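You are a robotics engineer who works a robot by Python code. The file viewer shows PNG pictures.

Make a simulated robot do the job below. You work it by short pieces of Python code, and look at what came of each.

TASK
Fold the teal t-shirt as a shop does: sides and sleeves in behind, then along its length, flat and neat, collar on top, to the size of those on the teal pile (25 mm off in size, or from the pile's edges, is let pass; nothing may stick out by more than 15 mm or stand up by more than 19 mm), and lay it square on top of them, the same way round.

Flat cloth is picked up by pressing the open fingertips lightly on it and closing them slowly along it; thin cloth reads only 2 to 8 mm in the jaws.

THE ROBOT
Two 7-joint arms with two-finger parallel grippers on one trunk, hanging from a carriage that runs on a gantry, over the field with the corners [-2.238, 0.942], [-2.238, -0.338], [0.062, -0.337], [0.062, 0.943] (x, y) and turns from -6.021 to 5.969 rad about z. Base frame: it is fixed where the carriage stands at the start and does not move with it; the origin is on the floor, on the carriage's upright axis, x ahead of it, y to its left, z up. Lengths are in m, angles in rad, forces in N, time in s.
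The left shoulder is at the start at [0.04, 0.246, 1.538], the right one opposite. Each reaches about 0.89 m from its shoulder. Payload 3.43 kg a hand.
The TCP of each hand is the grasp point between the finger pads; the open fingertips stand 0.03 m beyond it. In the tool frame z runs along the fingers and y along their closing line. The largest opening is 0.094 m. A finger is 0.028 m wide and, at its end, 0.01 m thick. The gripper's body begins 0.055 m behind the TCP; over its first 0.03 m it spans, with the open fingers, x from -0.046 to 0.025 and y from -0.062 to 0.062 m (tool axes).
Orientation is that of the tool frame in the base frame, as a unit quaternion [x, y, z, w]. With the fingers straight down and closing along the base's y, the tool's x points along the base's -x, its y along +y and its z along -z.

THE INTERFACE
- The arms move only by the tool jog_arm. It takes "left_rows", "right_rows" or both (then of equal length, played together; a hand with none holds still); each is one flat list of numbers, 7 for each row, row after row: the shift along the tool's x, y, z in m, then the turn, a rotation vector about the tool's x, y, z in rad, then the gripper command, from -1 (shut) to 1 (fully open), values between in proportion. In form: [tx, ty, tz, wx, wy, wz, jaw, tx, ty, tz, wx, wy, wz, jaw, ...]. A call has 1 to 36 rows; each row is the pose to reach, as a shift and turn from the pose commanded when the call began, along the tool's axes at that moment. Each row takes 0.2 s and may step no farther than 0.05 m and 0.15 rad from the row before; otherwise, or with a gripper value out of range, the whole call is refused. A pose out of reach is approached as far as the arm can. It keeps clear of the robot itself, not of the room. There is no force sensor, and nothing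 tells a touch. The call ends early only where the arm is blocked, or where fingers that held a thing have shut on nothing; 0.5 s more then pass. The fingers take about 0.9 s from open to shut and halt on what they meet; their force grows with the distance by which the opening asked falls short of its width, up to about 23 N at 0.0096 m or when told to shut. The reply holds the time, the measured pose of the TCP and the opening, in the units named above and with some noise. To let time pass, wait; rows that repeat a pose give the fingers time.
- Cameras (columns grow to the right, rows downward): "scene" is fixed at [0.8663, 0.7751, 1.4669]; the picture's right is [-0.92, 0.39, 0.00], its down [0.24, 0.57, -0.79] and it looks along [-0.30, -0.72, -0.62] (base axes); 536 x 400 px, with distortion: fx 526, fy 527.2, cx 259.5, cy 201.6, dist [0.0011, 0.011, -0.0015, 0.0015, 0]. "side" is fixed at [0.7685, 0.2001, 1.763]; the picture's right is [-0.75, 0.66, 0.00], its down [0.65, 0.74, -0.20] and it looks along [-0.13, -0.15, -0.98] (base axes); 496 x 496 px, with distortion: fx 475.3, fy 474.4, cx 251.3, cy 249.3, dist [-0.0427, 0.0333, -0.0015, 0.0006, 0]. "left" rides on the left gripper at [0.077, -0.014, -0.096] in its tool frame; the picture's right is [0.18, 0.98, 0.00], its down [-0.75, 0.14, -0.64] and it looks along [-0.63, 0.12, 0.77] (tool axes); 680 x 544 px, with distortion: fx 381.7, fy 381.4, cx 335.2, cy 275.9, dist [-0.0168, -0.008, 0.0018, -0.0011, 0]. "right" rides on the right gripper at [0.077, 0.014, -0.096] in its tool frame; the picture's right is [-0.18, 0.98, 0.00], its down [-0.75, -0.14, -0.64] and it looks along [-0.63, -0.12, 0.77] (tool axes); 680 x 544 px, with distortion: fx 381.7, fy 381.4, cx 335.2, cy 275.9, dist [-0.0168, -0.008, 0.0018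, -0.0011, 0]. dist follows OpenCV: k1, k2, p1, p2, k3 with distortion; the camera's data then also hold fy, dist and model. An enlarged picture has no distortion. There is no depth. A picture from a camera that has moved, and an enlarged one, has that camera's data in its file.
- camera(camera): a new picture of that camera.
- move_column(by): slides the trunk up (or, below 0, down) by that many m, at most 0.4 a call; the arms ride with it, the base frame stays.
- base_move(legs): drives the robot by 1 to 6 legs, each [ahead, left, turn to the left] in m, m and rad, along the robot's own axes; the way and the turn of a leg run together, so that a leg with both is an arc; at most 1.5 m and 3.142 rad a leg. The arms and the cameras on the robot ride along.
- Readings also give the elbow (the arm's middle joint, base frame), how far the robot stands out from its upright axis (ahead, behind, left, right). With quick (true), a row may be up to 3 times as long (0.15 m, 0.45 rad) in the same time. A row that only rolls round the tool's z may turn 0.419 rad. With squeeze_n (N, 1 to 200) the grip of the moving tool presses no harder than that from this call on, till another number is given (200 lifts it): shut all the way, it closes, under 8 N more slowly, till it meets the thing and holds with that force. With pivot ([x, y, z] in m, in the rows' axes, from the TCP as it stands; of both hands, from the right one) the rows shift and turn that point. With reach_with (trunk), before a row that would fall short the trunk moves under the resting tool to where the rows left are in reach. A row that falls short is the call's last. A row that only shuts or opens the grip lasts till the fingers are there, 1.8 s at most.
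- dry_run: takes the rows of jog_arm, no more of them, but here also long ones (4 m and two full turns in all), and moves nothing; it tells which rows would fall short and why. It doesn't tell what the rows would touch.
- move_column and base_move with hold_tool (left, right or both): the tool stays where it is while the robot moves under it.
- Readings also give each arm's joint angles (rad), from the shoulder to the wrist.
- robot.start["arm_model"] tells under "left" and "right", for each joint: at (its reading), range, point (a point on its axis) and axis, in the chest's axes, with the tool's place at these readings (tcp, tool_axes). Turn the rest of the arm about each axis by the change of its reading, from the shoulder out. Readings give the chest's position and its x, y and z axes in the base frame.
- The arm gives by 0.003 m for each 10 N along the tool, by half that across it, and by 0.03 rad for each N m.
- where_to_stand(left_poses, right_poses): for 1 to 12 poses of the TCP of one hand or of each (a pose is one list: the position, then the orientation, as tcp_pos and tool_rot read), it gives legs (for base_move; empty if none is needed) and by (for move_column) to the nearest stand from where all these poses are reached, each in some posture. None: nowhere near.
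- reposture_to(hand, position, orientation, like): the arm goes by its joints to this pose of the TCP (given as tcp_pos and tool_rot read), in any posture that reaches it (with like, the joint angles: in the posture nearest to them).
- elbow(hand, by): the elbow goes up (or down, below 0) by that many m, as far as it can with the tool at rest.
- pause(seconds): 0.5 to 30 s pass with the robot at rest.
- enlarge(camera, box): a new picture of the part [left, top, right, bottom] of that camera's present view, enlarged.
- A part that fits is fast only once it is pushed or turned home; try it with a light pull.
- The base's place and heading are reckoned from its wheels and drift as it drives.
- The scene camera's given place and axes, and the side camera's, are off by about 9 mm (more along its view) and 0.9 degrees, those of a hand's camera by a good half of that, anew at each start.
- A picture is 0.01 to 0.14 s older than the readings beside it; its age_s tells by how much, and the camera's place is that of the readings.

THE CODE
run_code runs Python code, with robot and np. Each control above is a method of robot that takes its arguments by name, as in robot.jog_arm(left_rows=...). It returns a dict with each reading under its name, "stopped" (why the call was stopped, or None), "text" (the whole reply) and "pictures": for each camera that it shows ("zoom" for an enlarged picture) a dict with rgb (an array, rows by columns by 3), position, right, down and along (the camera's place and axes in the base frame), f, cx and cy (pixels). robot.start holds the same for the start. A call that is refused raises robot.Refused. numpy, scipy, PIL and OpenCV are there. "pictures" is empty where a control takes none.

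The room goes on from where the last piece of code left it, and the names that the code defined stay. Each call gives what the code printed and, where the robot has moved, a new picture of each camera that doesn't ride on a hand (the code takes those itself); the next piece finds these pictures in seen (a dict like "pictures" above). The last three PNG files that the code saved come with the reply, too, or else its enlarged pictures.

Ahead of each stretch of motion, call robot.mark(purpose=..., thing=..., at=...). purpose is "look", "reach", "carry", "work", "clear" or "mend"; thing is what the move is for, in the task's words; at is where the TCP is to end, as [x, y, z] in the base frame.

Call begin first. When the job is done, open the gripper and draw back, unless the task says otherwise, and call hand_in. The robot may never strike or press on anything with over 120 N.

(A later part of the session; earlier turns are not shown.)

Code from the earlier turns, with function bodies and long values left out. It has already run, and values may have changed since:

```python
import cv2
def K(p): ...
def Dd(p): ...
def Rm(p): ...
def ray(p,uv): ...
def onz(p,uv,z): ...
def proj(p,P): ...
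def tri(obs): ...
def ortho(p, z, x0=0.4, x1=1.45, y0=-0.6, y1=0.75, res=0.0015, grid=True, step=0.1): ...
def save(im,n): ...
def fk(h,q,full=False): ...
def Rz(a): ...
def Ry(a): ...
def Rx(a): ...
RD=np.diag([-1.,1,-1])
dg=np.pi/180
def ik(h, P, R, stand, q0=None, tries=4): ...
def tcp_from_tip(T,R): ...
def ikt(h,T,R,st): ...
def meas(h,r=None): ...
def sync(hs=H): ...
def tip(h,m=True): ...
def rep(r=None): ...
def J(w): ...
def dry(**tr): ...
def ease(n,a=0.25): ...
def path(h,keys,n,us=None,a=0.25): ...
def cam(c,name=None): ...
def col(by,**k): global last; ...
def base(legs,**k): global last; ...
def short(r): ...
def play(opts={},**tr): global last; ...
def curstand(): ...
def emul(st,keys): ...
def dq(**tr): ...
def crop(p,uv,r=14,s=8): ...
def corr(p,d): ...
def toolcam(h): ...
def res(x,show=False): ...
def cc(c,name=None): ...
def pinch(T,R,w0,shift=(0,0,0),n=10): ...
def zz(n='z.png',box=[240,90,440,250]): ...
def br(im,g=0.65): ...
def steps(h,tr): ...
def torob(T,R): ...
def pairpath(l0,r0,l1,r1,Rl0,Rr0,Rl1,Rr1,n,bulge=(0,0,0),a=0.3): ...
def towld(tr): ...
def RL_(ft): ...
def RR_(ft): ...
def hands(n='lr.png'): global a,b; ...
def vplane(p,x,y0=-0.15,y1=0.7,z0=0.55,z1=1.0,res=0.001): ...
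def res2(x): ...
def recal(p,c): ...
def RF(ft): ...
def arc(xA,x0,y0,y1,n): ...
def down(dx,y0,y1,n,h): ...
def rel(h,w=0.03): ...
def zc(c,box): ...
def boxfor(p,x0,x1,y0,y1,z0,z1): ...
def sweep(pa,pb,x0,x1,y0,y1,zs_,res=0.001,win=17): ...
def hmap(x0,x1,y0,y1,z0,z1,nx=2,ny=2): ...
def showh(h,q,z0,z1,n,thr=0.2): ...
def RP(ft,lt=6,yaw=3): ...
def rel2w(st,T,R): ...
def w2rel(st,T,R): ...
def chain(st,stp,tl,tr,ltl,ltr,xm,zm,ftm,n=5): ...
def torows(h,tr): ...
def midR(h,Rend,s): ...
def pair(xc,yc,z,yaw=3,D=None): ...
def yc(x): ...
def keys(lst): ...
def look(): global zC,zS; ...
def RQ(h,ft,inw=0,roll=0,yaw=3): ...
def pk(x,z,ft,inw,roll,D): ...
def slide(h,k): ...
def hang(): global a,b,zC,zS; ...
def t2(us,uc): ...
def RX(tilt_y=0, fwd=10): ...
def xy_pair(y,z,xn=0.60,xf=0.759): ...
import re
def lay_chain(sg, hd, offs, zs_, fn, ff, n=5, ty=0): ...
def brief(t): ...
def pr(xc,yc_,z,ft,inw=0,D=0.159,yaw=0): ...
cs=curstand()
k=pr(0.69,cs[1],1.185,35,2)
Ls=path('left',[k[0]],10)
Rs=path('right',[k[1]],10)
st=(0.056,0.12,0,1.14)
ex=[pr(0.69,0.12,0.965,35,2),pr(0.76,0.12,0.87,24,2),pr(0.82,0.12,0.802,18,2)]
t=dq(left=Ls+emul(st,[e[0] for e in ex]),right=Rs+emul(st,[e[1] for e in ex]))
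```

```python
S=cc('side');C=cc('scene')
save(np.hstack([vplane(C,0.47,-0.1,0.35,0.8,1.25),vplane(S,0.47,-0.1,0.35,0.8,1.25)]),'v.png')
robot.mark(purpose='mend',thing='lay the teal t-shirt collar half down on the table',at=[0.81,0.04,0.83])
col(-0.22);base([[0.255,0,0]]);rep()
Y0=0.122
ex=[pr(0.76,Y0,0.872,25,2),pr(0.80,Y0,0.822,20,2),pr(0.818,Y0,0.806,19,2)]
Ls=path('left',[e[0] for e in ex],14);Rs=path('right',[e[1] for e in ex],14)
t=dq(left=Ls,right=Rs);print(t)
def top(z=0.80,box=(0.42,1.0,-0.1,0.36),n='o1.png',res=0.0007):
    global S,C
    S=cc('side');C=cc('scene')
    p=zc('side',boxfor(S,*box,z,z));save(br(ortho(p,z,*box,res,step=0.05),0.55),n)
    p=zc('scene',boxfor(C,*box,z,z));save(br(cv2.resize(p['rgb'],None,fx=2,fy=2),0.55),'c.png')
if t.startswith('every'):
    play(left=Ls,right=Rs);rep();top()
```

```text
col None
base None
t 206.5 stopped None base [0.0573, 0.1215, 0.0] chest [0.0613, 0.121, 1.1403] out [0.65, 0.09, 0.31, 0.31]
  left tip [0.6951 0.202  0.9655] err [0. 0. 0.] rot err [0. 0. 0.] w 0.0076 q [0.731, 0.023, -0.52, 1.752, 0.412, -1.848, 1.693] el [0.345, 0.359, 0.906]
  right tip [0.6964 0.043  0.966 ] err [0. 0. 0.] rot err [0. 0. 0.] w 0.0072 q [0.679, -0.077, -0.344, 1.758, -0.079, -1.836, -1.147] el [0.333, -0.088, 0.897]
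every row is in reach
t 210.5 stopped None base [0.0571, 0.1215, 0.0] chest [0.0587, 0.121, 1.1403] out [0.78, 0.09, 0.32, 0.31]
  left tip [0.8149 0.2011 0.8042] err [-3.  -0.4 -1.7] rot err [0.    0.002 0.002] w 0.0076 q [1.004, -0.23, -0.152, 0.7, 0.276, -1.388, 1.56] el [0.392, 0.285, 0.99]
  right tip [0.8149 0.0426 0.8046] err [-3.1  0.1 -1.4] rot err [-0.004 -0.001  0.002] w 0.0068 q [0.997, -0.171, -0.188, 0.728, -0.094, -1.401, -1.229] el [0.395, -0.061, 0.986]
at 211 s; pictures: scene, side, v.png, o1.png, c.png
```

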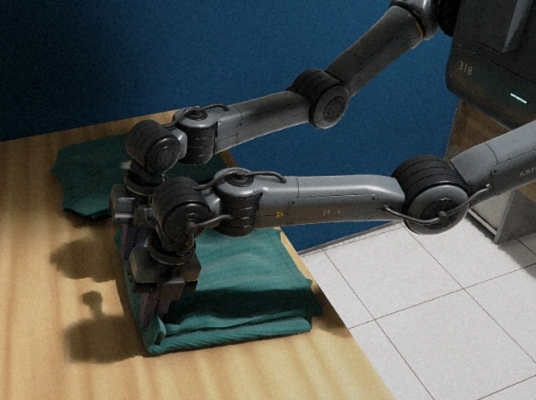

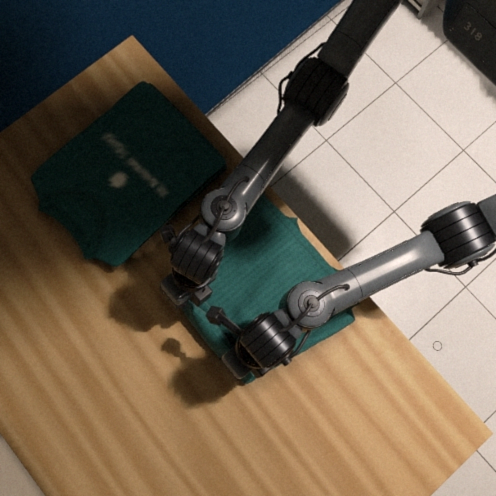

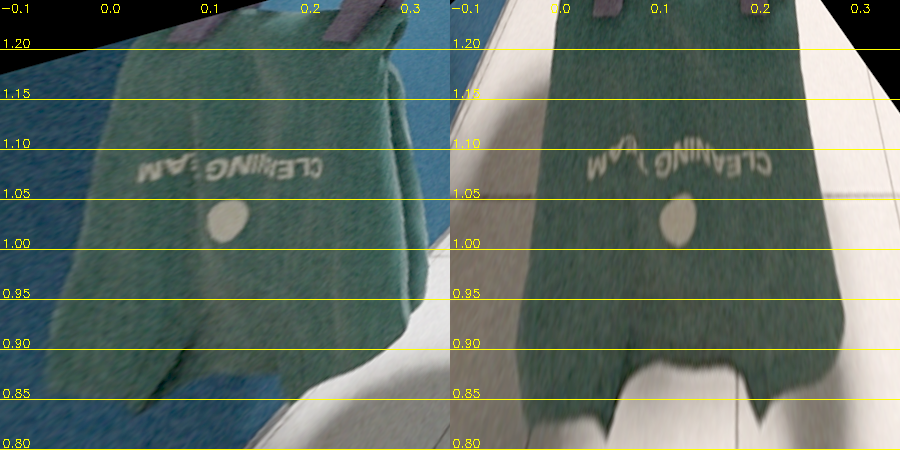

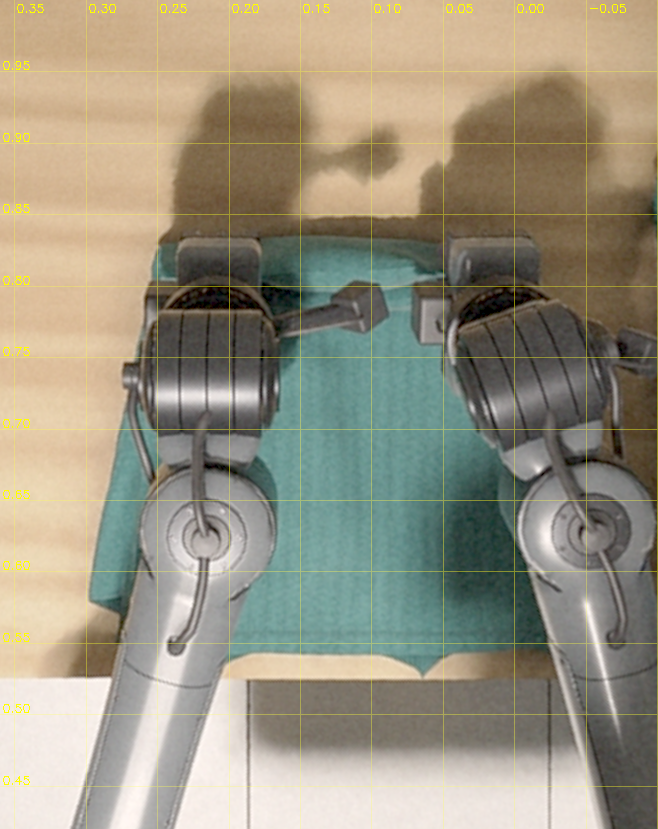

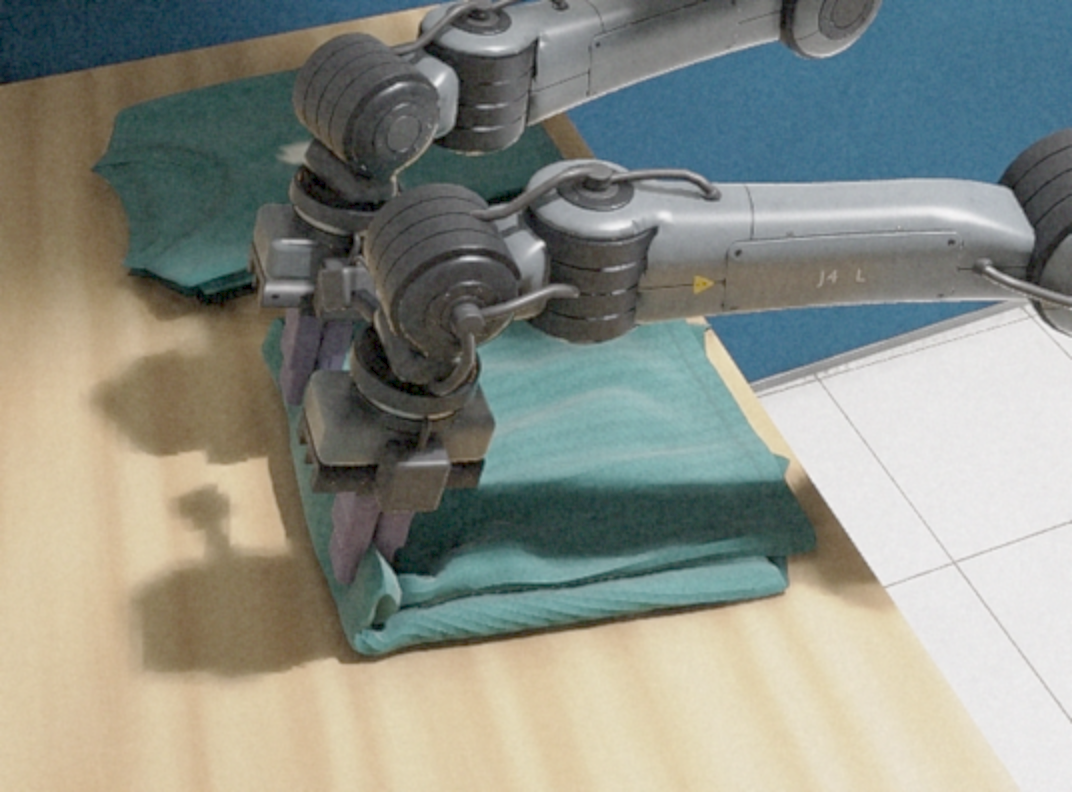

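```python
robot.mark(purpose='mend',thing='let go of the fold of the teal t-shirt',at=[0.80,0.04,0.92])
k=pr(0.838,Y0,0.812,26,2)
def opn(h,k,w,n=4):
    tr=path(h,[(k[0],k[1],J(w))],n);return [(T,R,J(0.008+(w-0.008)*min(1,(i+2)/n))) for i,(T,R,j) in enumerate(tr)]
Ls,Rs=opn('left',k[0],0.055),opn('right',k[1],0.055)
t=dq(left=Ls,right=Rs);print(t)
if t.startswith('every'):
    play(left=Ls,right=Rs);rep()
    k1=pr(0.835,Y0,0.87,26,2,0.17);k2=pr(0.74,Y0,0.90,40,0,0.22)
    Ls=path('left',[k1[0][:2]+(J(0.055),),k2[0][:2]+(J(0.05),)],8);Rs=path('right',[k1[1][:2]+(J(0.055),),k2[1][:2]+(J(0.05),)],8)
    print(dq(left=Ls,right=Rs));play(left=Ls,right=Rs)
    k=pr(0.47,Y0,0.84,68,0,0.20)
    st=(0.058,0.121,0,1.30)
    for zc_ in (1.14,1.22,1.30,1.36):
      for bx in (0.058,-0.04):
        st=(bx,0.121,0,zc_);e=[pr(0.50,Y0,0.86,65,0,0.2),pr(0.49,Y0,0.81,75,0,0.2),pr(0.575,Y0,0.805,72,0,0.2)]
        print(zc_,bx,brief(dq(left=emul(st,[x[0] for x in e]),right=emul(st,[x[1] for x in e]))))
    rep();top()
```

```text
every row is in reach
t 211.8 stopped None base [0.0571, 0.1215, 0.0] chest [0.0583, 0.1211, 1.1403] out [0.81, 0.09, 0.32, 0.31]
  left tip [0.8345 0.2026 0.8102] err [-3.5  1.1 -1.7] rot err [-0.     0.003  0.002] w 0.0554 q [0.974, -0.225, -0.159, 0.744, 0.278, -1.278, 1.555] el [0.388, 0.287, 0.981]
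  right tip [0.8342 0.0424 0.81  ] err [-3.8  0.  -1.9] rot err [-0.005  0.001  0.002] w 0.0554 q [0.976, -0.152, -0.241, 0.764, -0.079, -1.297, -1.216] el [0.392, -0.067, 0.978]
every row is in reach
1.14 0.058 left hand : row 1, 2, 3 (row 1: joint 3, 7 at its end ; short by 0.03 m and 0.052 rad
1.14 -0.04 every row is in reach
1.22 0.058 every row is in reach
1.22 -0.04 every row is in reach
1.3 0.058 every row is in reach
1.3 -0.04 every row is in reach
1.36 0.058 every row is in reach
1.36 -0.04 every row is in reach
t 215.1 stopped None base [0.0571, 0.1215, 0.0] chest [0.0584, 0.1211, 1.1403] out [0.7, 0.09, 0.31, 0.31]
  left tip [0.7365 0.2322 0.8985] err [-3.4  0.3 -1.4] rot err [-0.003  0.004 -0.004] w 0.0493 q [0.632, 0.021, -0.475, 1.63, 0.508, -1.562, 1.536] el [0.321, 0.36, 0.883]
  right tip [0.7364 0.0119 0.8982] err [-3.6 -0.1 -1.8] rot err [-0.004 -0.     0.003] w 0.0493 q [0.611, 0.035, -0.368, 1.653, -0.098, -1.56, -1.108] el [0.317, -0.126, 0.88]
at 215 s; pictures: scene, side, o1.png, c.png
```

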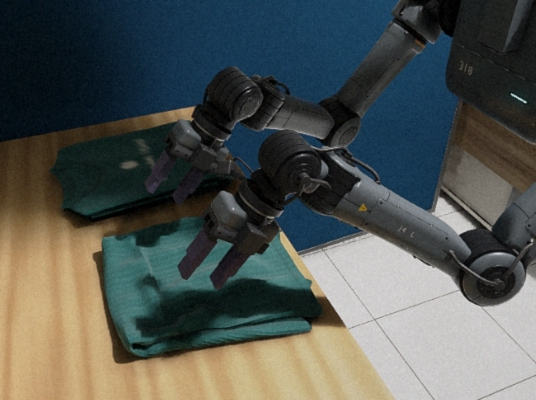

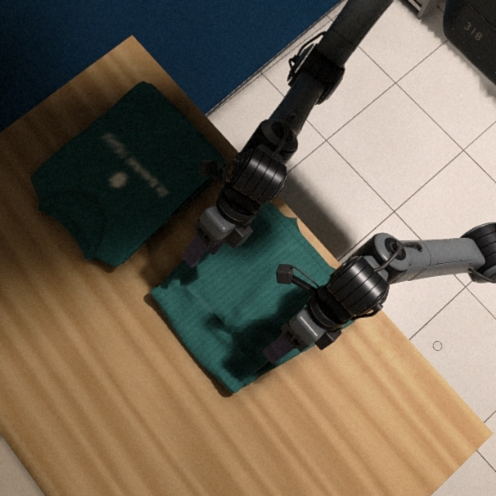

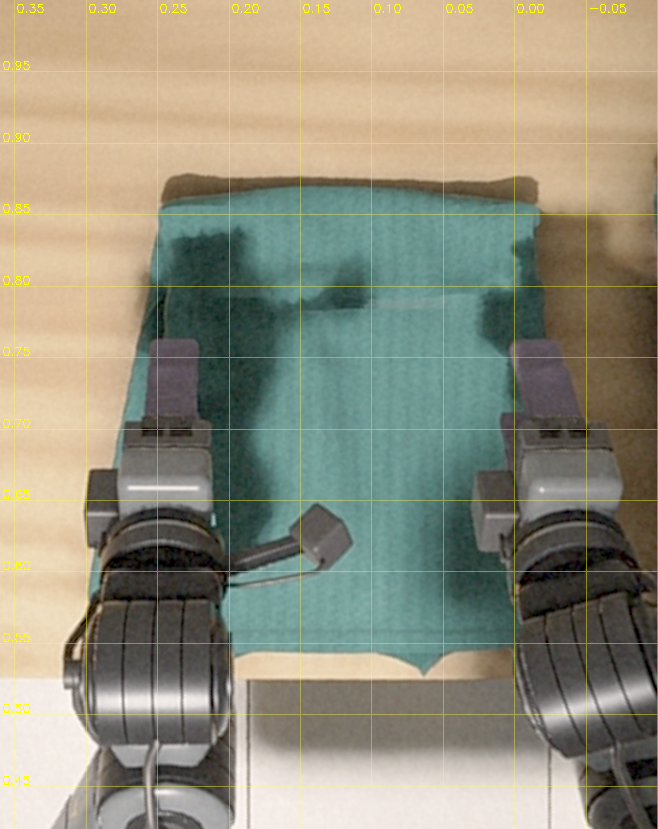

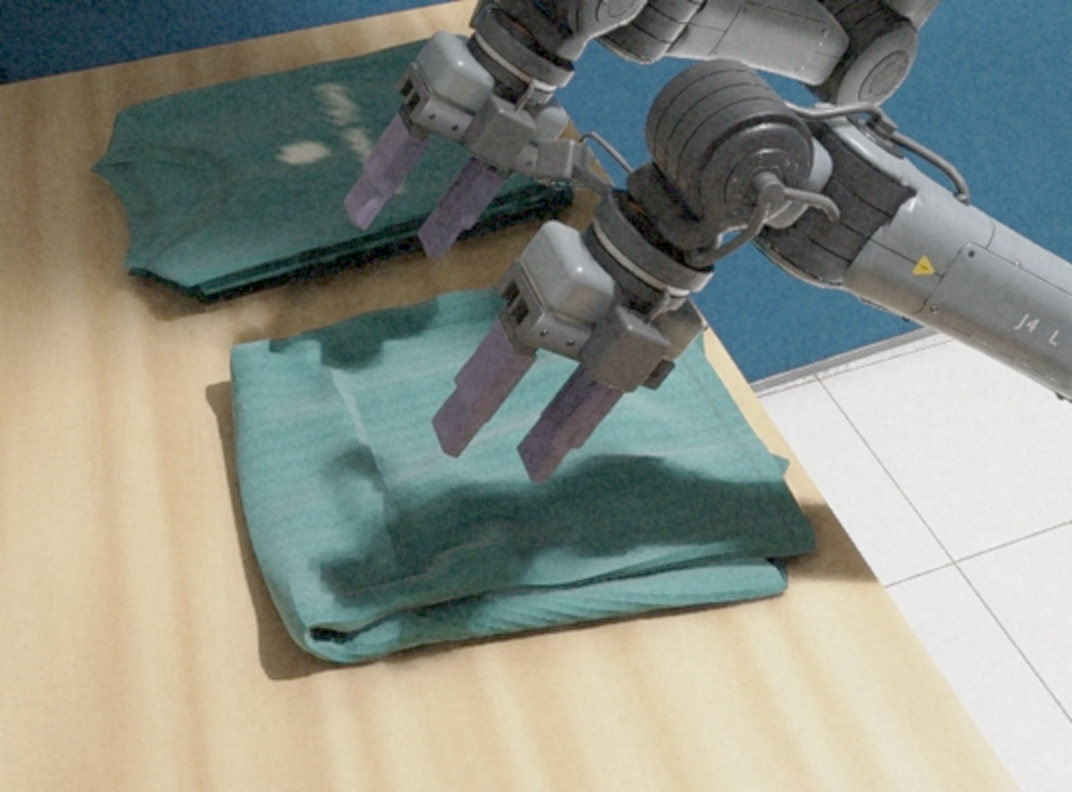

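```python
robot.mark(purpose='mend',thing='reach for the hem of the teal t-shirt',at=[0.47,0.02,0.83])
col(0.085)
k1=pr(0.60,Y0,0.90,55,0,0.21);k2=pr(0.505,Y0,0.835,70,0,0.205)
Ls=path('left',[k1[0][:2]+(J(0.045),),k2[0][:2]+(J(0.04),)],11);Rs=path('right',[k1[1][:2]+(J(0.045),),k2[1][:2]+(J(0.04),)],11)
t=dq(left=Ls,right=Rs);print(t)
if t.startswith('every'):
    play(left=Ls,right=Rs);rep();top();hands()
```

```text
col None
every row is in reach
t 220.3 stopped None base [0.0571, 0.1215, 0.0] chest [0.0582, 0.121, 1.2257] out [0.46, 0.09, 0.45, 0.38]
  left tip [0.5053 0.2244 0.8344] err [ 0.3 -0.2 -0.6] rot err [0.    0.001 0.002] w 0.0392 q [0.225, 0.508, -1.414, 2.018, 1.386, -0.639, 1.653] el [0.172, 0.505, 0.924]
  right tip [0.5053 0.021  0.8363] err [0.3 1.6 1.2] rot err [ 0.001 -0.003 -0.004] w 0.0392 q [1.511, 0.22, -2.557, 2.107, -0.098, -1.752, 1.051] el [0.431, -0.182, 1.18]
at 220 s; pictures: scene, side, o1.png, c.png, lr.png
```

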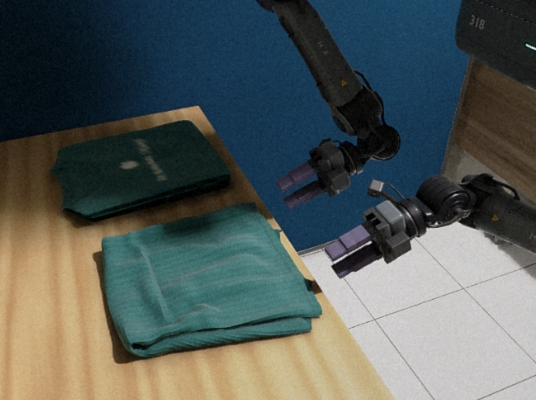

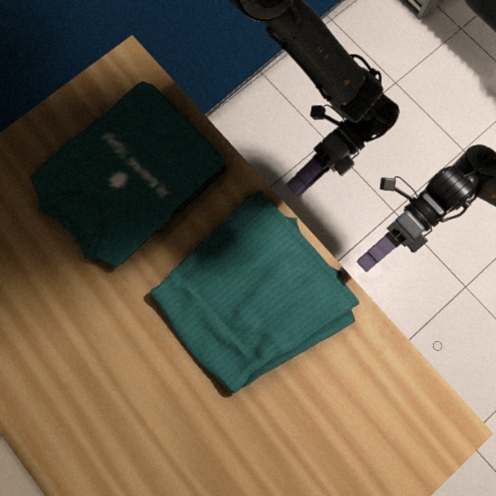

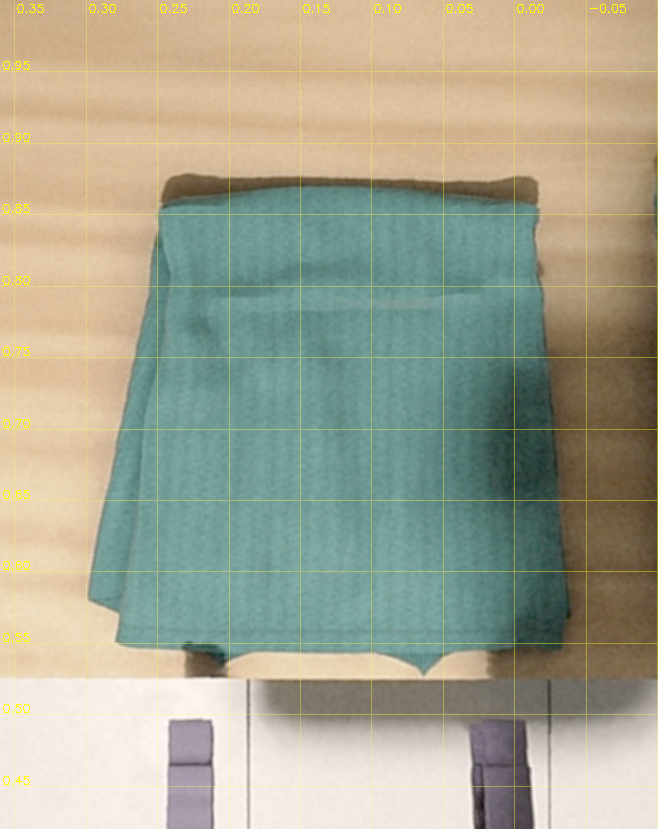

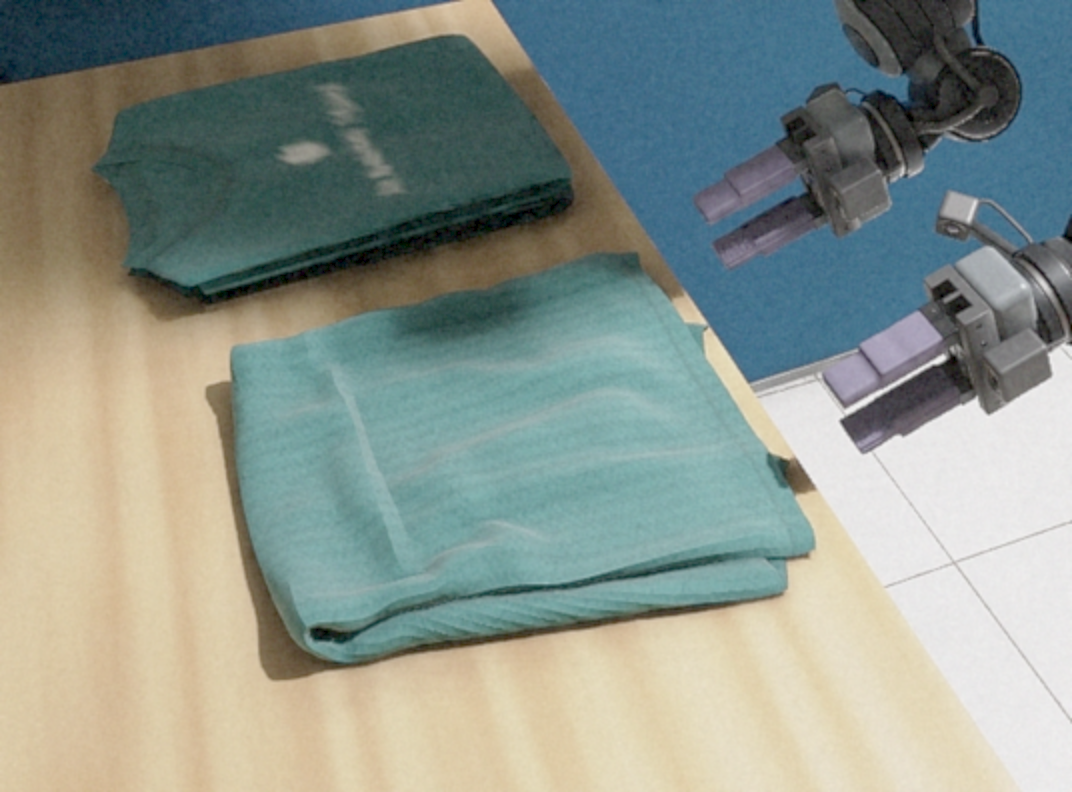

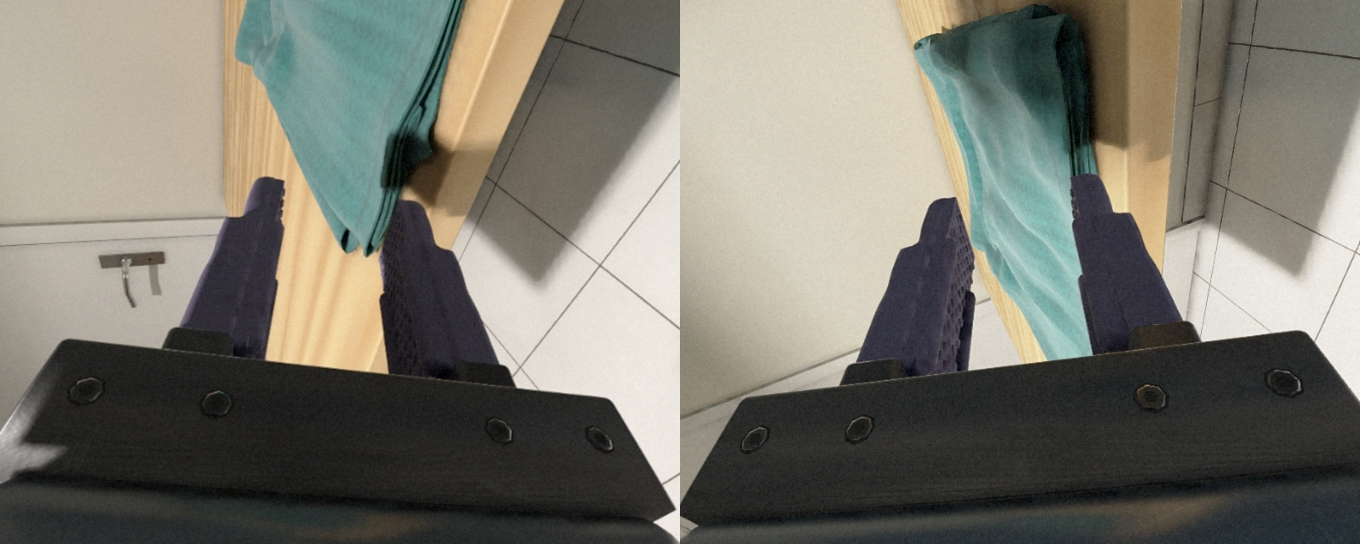

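```python
import inspect
rep()
```

```text
t 220.3 stopped None base [0.0571, 0.1215, 0.0] chest [0.0582, 0.121, 1.2257] out [0.46, 0.09, 0.45, 0.38]
  left tip [0.5053 0.2244 0.8344] err [ 0.3 -0.2 -0.6] rot err [0.    0.001 0.002] w 0.0392 q [0.225, 0.508, -1.414, 2.018, 1.386, -0.639, 1.653] el [0.172, 0.505, 0.924]
  right tip [0.5053 0.021  0.8363] err [0.3 1.6 1.2] rot err [ 0.001 -0.003 -0.004] w 0.0392 q [1.511, 0.22, -2.557, 2.107, -0.098, -1.752, 1.051] el [0.431, -0.182, 1.18]
at 220 s; pictures: none, as the robot has not moved
```

```python
top(0.795,(0.45,0.95,-0.1,0.36));hands()
```

```text
at 220 s; pictures: o1.png, c.png, lr.png
```

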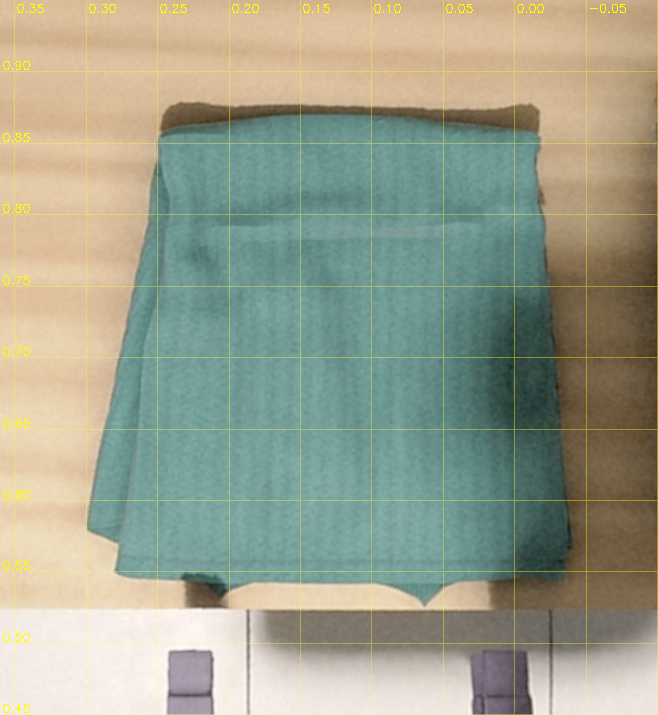

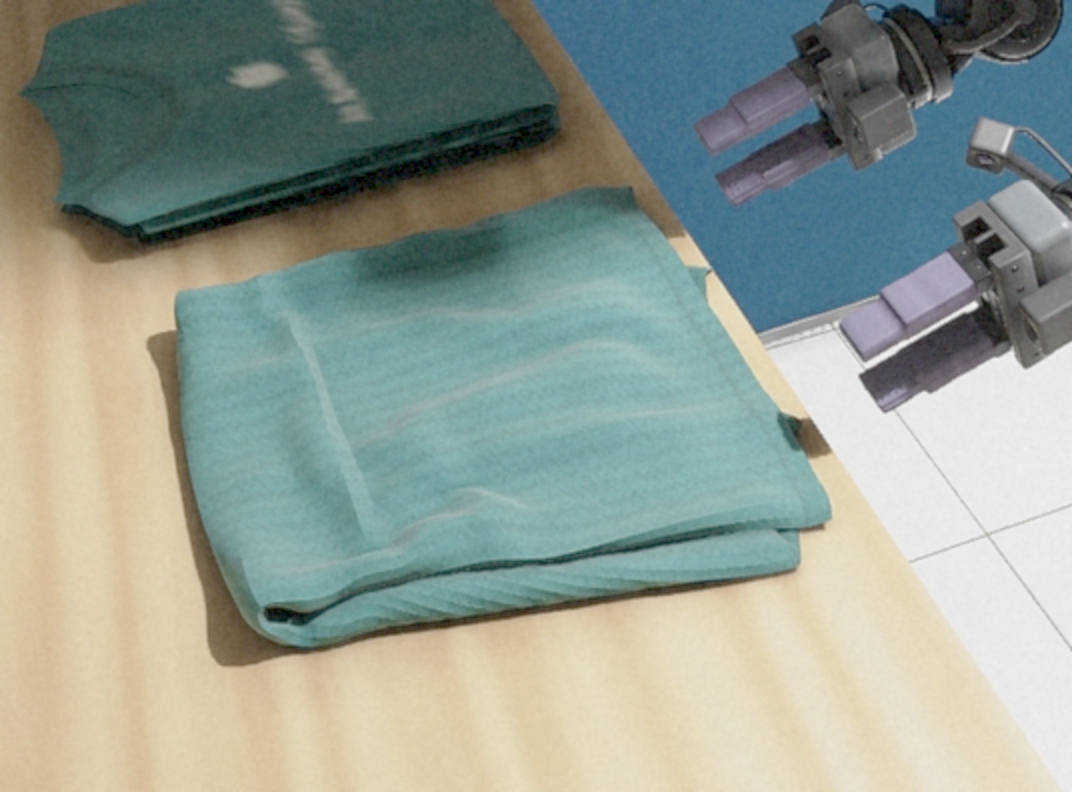

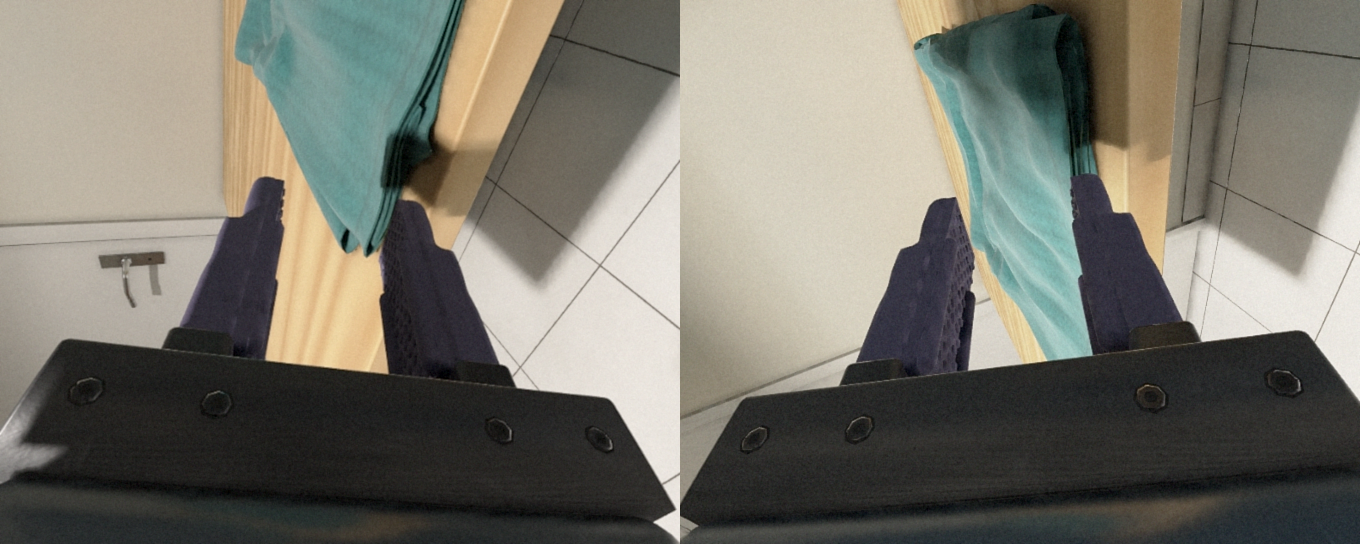

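```python
za=zc('left',[280,0,500,280]);zb=zc('right',[220,0,440,280])
def g(p,gm=0.6): return np.clip(255*(p['rgb']/255.)**gm,0,255).astype(np.uint8)
print(za['rgb'].shape,zb['rgb'].shape)
save(np.hstack([np.rot90(cv2.resize(g(za),None,fx=1.5,fy=1.5),-1),]),'za.png')
save(np.hstack([np.rot90(cv2.resize(g(zb),None,fx=1.5,fy=1.5),-1),]),'zb.png')
h,q=hmap(0.52,0.90,-0.06,0.32,0.775,0.84);showh(h,q,0.775,0.84,'h.png')
hh=np.where(q>0.2,h,np.nan)
np.set_printoptions(linewidth=200)
for i in range(5,380,20): print('%.3f'%(0.9-i*0.001),' '.join('%3.0f'%(1000*(np.nanmedian(hh[max(0,i-5):i+5,j-5:j+5])-0.7765)) for j in range(10,380,20)))
```

```text
(545, 680, 3) (545, 680, 3)
0.895  63  52  33  61  56  29   7   1   3   3  -0  18   4  56  63  -1  -0  -1  -0
0.875  52   1  -1  -0  -1   7  -1  -1  -1  -1  -1  -1  -1  -1  -1  -1  -1  -0   4
0.855  30   3  -1   2  15  14  29  14  10   8  19  23  53  27  29   3  -0  37  19
0.835  16  -1  -1   1  -0  63  50  48   8   8  17  20  25  12  25  36  36  33  17
0.815   8   1   2  25  -0  33  19  19  20   8  17  21   8  33  21  47  15  28  23
0.795   6  -1   2  36  32  25  20  26  28  15  14  24  27  26  24  27  15  27  25
0.775  -1  -1   2  26  34  24  23  11  11  13  15  14  15  19  19  30  36   5  19
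0.755  -1  -1   2  24  43  57   9  29  51  39  14  14  16  21  19  19  36  19  22
0.735  -1  32   2  24   3   8  23  29  15  27  14  15  18  21  19  20  31  23  44
0.715  -1   1  37  25  -1   8  54  27  27  14  15  16  20  31  19  22  30  21  16
0.695  -1   2  37  23  22  19  19  41  14  40  16   2  24  44  18  21  12  21  19
0.675  -1   2  21  21  19  19  53  27  27  29  17  20  31  20  18  19  18  17  19
0.655  40   2  19  47  18  18   8  53  26  20   1  27  34  44  19  20   8  63  40
0.635   1  40  17  46  18  19  22  52  24  26  25  27  55  58  18  19  27  63  42
0.615   1  40  17  52  19  19   5  30  19  23  21  25  43  45  18  19   7  25  -1
0.595   1   1  16  19  17  17   5  62  14  41  14  55  59  47  20  21  28  51  17
0.575   2   2  12  18  16  15  15  10   9   9  11  12  14  16  21  22  26  17  -1
0.555  13   2  14  14  15  16  14  10   9   9   9  10  13  16  19  20  20  17  12
0.535  10   6   7   8   3   6   8  12  11  10  10  10   8   7  10  16  13   2  21
at 220 s; pictures: za.png, zb.png, h.png
```

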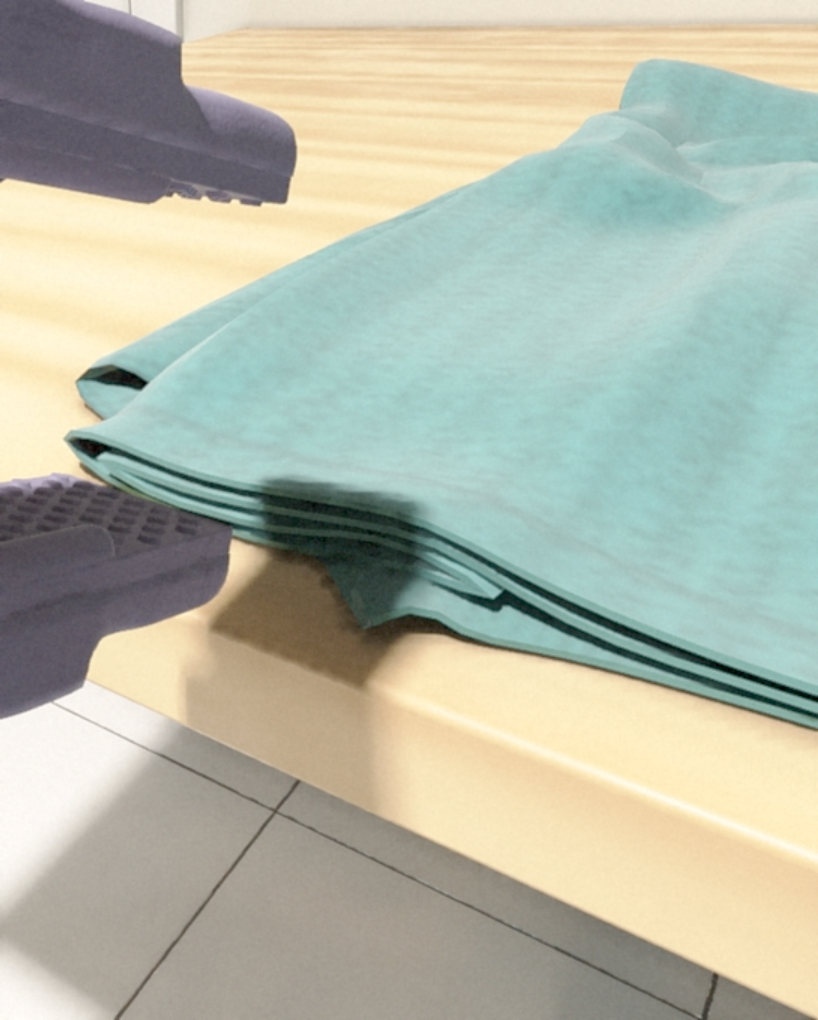

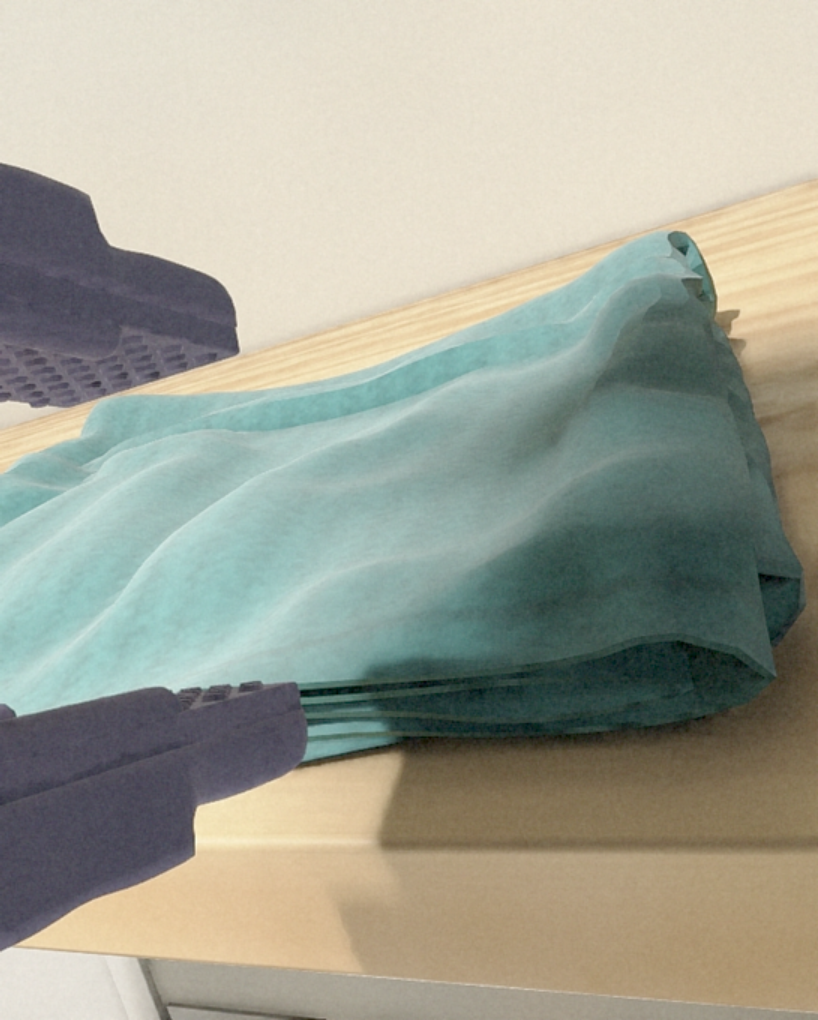

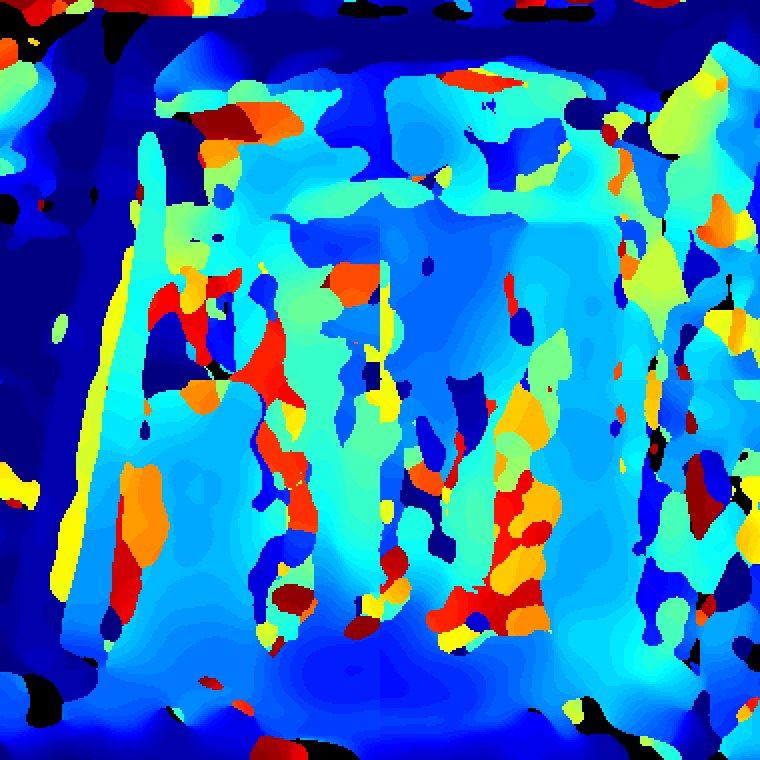

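```python
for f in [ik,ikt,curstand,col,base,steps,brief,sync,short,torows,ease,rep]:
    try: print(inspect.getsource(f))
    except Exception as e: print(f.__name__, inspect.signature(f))
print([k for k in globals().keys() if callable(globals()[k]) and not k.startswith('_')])
am=robot.start['arm_model']
for h in am: print(h,am[h])
save(br(cv2.resize(C['rgb'],None,fx=2,fy=2),0.7),'c.png');save(br(cv2.resize(S['rgb'],None,fx=2,fy=2),0.7),'s.png')
save(br(ortho(S,0.779,0.3,1.35,-0.6,0.85,0.0015),0.7),'o1.png')
```

```text
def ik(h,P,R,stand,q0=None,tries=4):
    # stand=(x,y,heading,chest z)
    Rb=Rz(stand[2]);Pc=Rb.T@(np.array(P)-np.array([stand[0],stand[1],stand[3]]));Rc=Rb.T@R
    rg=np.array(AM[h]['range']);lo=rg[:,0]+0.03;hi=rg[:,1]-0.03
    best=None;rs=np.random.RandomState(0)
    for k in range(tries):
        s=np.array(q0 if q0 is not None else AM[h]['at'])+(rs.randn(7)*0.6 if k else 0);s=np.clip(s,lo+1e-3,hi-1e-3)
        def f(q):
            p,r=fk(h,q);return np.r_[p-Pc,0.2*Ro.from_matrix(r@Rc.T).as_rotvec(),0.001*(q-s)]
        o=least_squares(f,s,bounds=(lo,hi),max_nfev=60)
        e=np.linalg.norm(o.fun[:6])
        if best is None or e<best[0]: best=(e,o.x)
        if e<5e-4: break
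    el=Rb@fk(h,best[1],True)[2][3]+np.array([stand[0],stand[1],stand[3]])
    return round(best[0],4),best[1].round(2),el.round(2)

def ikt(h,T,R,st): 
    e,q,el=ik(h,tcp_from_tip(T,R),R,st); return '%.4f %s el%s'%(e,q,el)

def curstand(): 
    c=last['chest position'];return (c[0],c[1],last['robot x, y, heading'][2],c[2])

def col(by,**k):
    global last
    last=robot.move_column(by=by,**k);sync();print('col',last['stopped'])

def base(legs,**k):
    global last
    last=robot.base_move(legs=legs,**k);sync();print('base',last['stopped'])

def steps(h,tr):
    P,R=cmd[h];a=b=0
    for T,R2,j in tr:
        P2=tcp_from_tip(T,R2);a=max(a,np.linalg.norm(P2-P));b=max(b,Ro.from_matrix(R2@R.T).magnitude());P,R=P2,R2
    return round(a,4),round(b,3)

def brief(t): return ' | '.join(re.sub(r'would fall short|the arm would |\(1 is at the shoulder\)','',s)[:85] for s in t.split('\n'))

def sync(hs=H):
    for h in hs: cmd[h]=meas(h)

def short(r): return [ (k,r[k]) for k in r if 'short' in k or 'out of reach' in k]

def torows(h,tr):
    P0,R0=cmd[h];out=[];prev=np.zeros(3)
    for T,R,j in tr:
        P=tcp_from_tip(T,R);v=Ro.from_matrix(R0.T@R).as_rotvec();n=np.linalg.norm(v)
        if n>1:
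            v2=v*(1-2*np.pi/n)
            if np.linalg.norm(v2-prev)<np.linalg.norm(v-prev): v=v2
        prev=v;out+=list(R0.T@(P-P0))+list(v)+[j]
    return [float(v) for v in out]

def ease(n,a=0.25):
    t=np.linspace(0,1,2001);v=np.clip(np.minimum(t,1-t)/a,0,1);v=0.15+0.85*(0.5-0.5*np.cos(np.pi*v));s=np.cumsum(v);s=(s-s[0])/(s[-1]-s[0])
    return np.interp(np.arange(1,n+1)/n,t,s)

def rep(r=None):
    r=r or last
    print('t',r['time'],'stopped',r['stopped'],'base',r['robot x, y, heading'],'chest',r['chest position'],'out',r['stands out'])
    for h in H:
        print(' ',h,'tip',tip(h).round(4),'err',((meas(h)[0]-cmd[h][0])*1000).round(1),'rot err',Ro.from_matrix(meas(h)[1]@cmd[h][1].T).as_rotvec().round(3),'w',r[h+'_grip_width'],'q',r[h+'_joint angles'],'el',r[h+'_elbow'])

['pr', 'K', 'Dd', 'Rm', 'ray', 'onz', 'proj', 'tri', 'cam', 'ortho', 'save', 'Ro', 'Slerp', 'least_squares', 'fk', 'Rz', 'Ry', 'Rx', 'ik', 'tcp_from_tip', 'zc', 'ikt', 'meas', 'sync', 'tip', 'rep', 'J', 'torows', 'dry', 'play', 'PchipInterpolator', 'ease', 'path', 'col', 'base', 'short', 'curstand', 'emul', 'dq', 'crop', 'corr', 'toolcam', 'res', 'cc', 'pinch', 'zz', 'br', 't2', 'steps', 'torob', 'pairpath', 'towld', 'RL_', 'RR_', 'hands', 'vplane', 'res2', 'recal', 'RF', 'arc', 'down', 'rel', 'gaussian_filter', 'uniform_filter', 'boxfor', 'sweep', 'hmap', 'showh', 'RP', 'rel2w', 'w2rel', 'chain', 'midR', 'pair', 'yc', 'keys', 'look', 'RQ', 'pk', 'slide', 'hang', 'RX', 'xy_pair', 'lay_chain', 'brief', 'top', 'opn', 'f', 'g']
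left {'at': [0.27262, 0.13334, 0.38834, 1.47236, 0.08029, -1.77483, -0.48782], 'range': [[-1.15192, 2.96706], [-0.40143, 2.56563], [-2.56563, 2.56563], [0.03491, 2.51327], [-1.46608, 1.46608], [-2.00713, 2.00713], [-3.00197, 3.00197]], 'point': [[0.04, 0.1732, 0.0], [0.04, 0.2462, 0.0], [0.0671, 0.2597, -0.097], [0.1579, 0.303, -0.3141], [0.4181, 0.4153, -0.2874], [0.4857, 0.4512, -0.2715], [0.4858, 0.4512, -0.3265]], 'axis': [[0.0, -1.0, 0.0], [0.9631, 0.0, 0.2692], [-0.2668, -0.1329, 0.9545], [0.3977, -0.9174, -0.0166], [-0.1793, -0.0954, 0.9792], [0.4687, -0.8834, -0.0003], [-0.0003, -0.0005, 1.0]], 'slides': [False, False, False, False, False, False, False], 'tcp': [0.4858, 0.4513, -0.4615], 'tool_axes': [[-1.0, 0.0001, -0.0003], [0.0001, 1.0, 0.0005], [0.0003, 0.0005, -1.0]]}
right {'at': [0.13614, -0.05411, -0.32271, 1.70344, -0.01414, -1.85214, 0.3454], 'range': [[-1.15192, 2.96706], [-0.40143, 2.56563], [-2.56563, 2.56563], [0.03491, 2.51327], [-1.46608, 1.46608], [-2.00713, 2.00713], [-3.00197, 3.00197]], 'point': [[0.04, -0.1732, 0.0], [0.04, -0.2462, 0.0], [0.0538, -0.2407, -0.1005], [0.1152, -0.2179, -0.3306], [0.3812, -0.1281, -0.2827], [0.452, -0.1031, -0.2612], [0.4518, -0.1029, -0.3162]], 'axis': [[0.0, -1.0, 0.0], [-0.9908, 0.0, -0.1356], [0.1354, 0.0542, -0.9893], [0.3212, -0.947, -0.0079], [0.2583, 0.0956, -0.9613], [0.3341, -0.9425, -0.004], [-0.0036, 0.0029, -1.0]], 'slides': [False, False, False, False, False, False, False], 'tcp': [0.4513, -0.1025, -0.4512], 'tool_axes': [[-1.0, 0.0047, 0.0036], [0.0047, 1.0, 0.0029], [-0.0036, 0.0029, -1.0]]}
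at 220 s; pictures: c.png, s.png, o1.png
```

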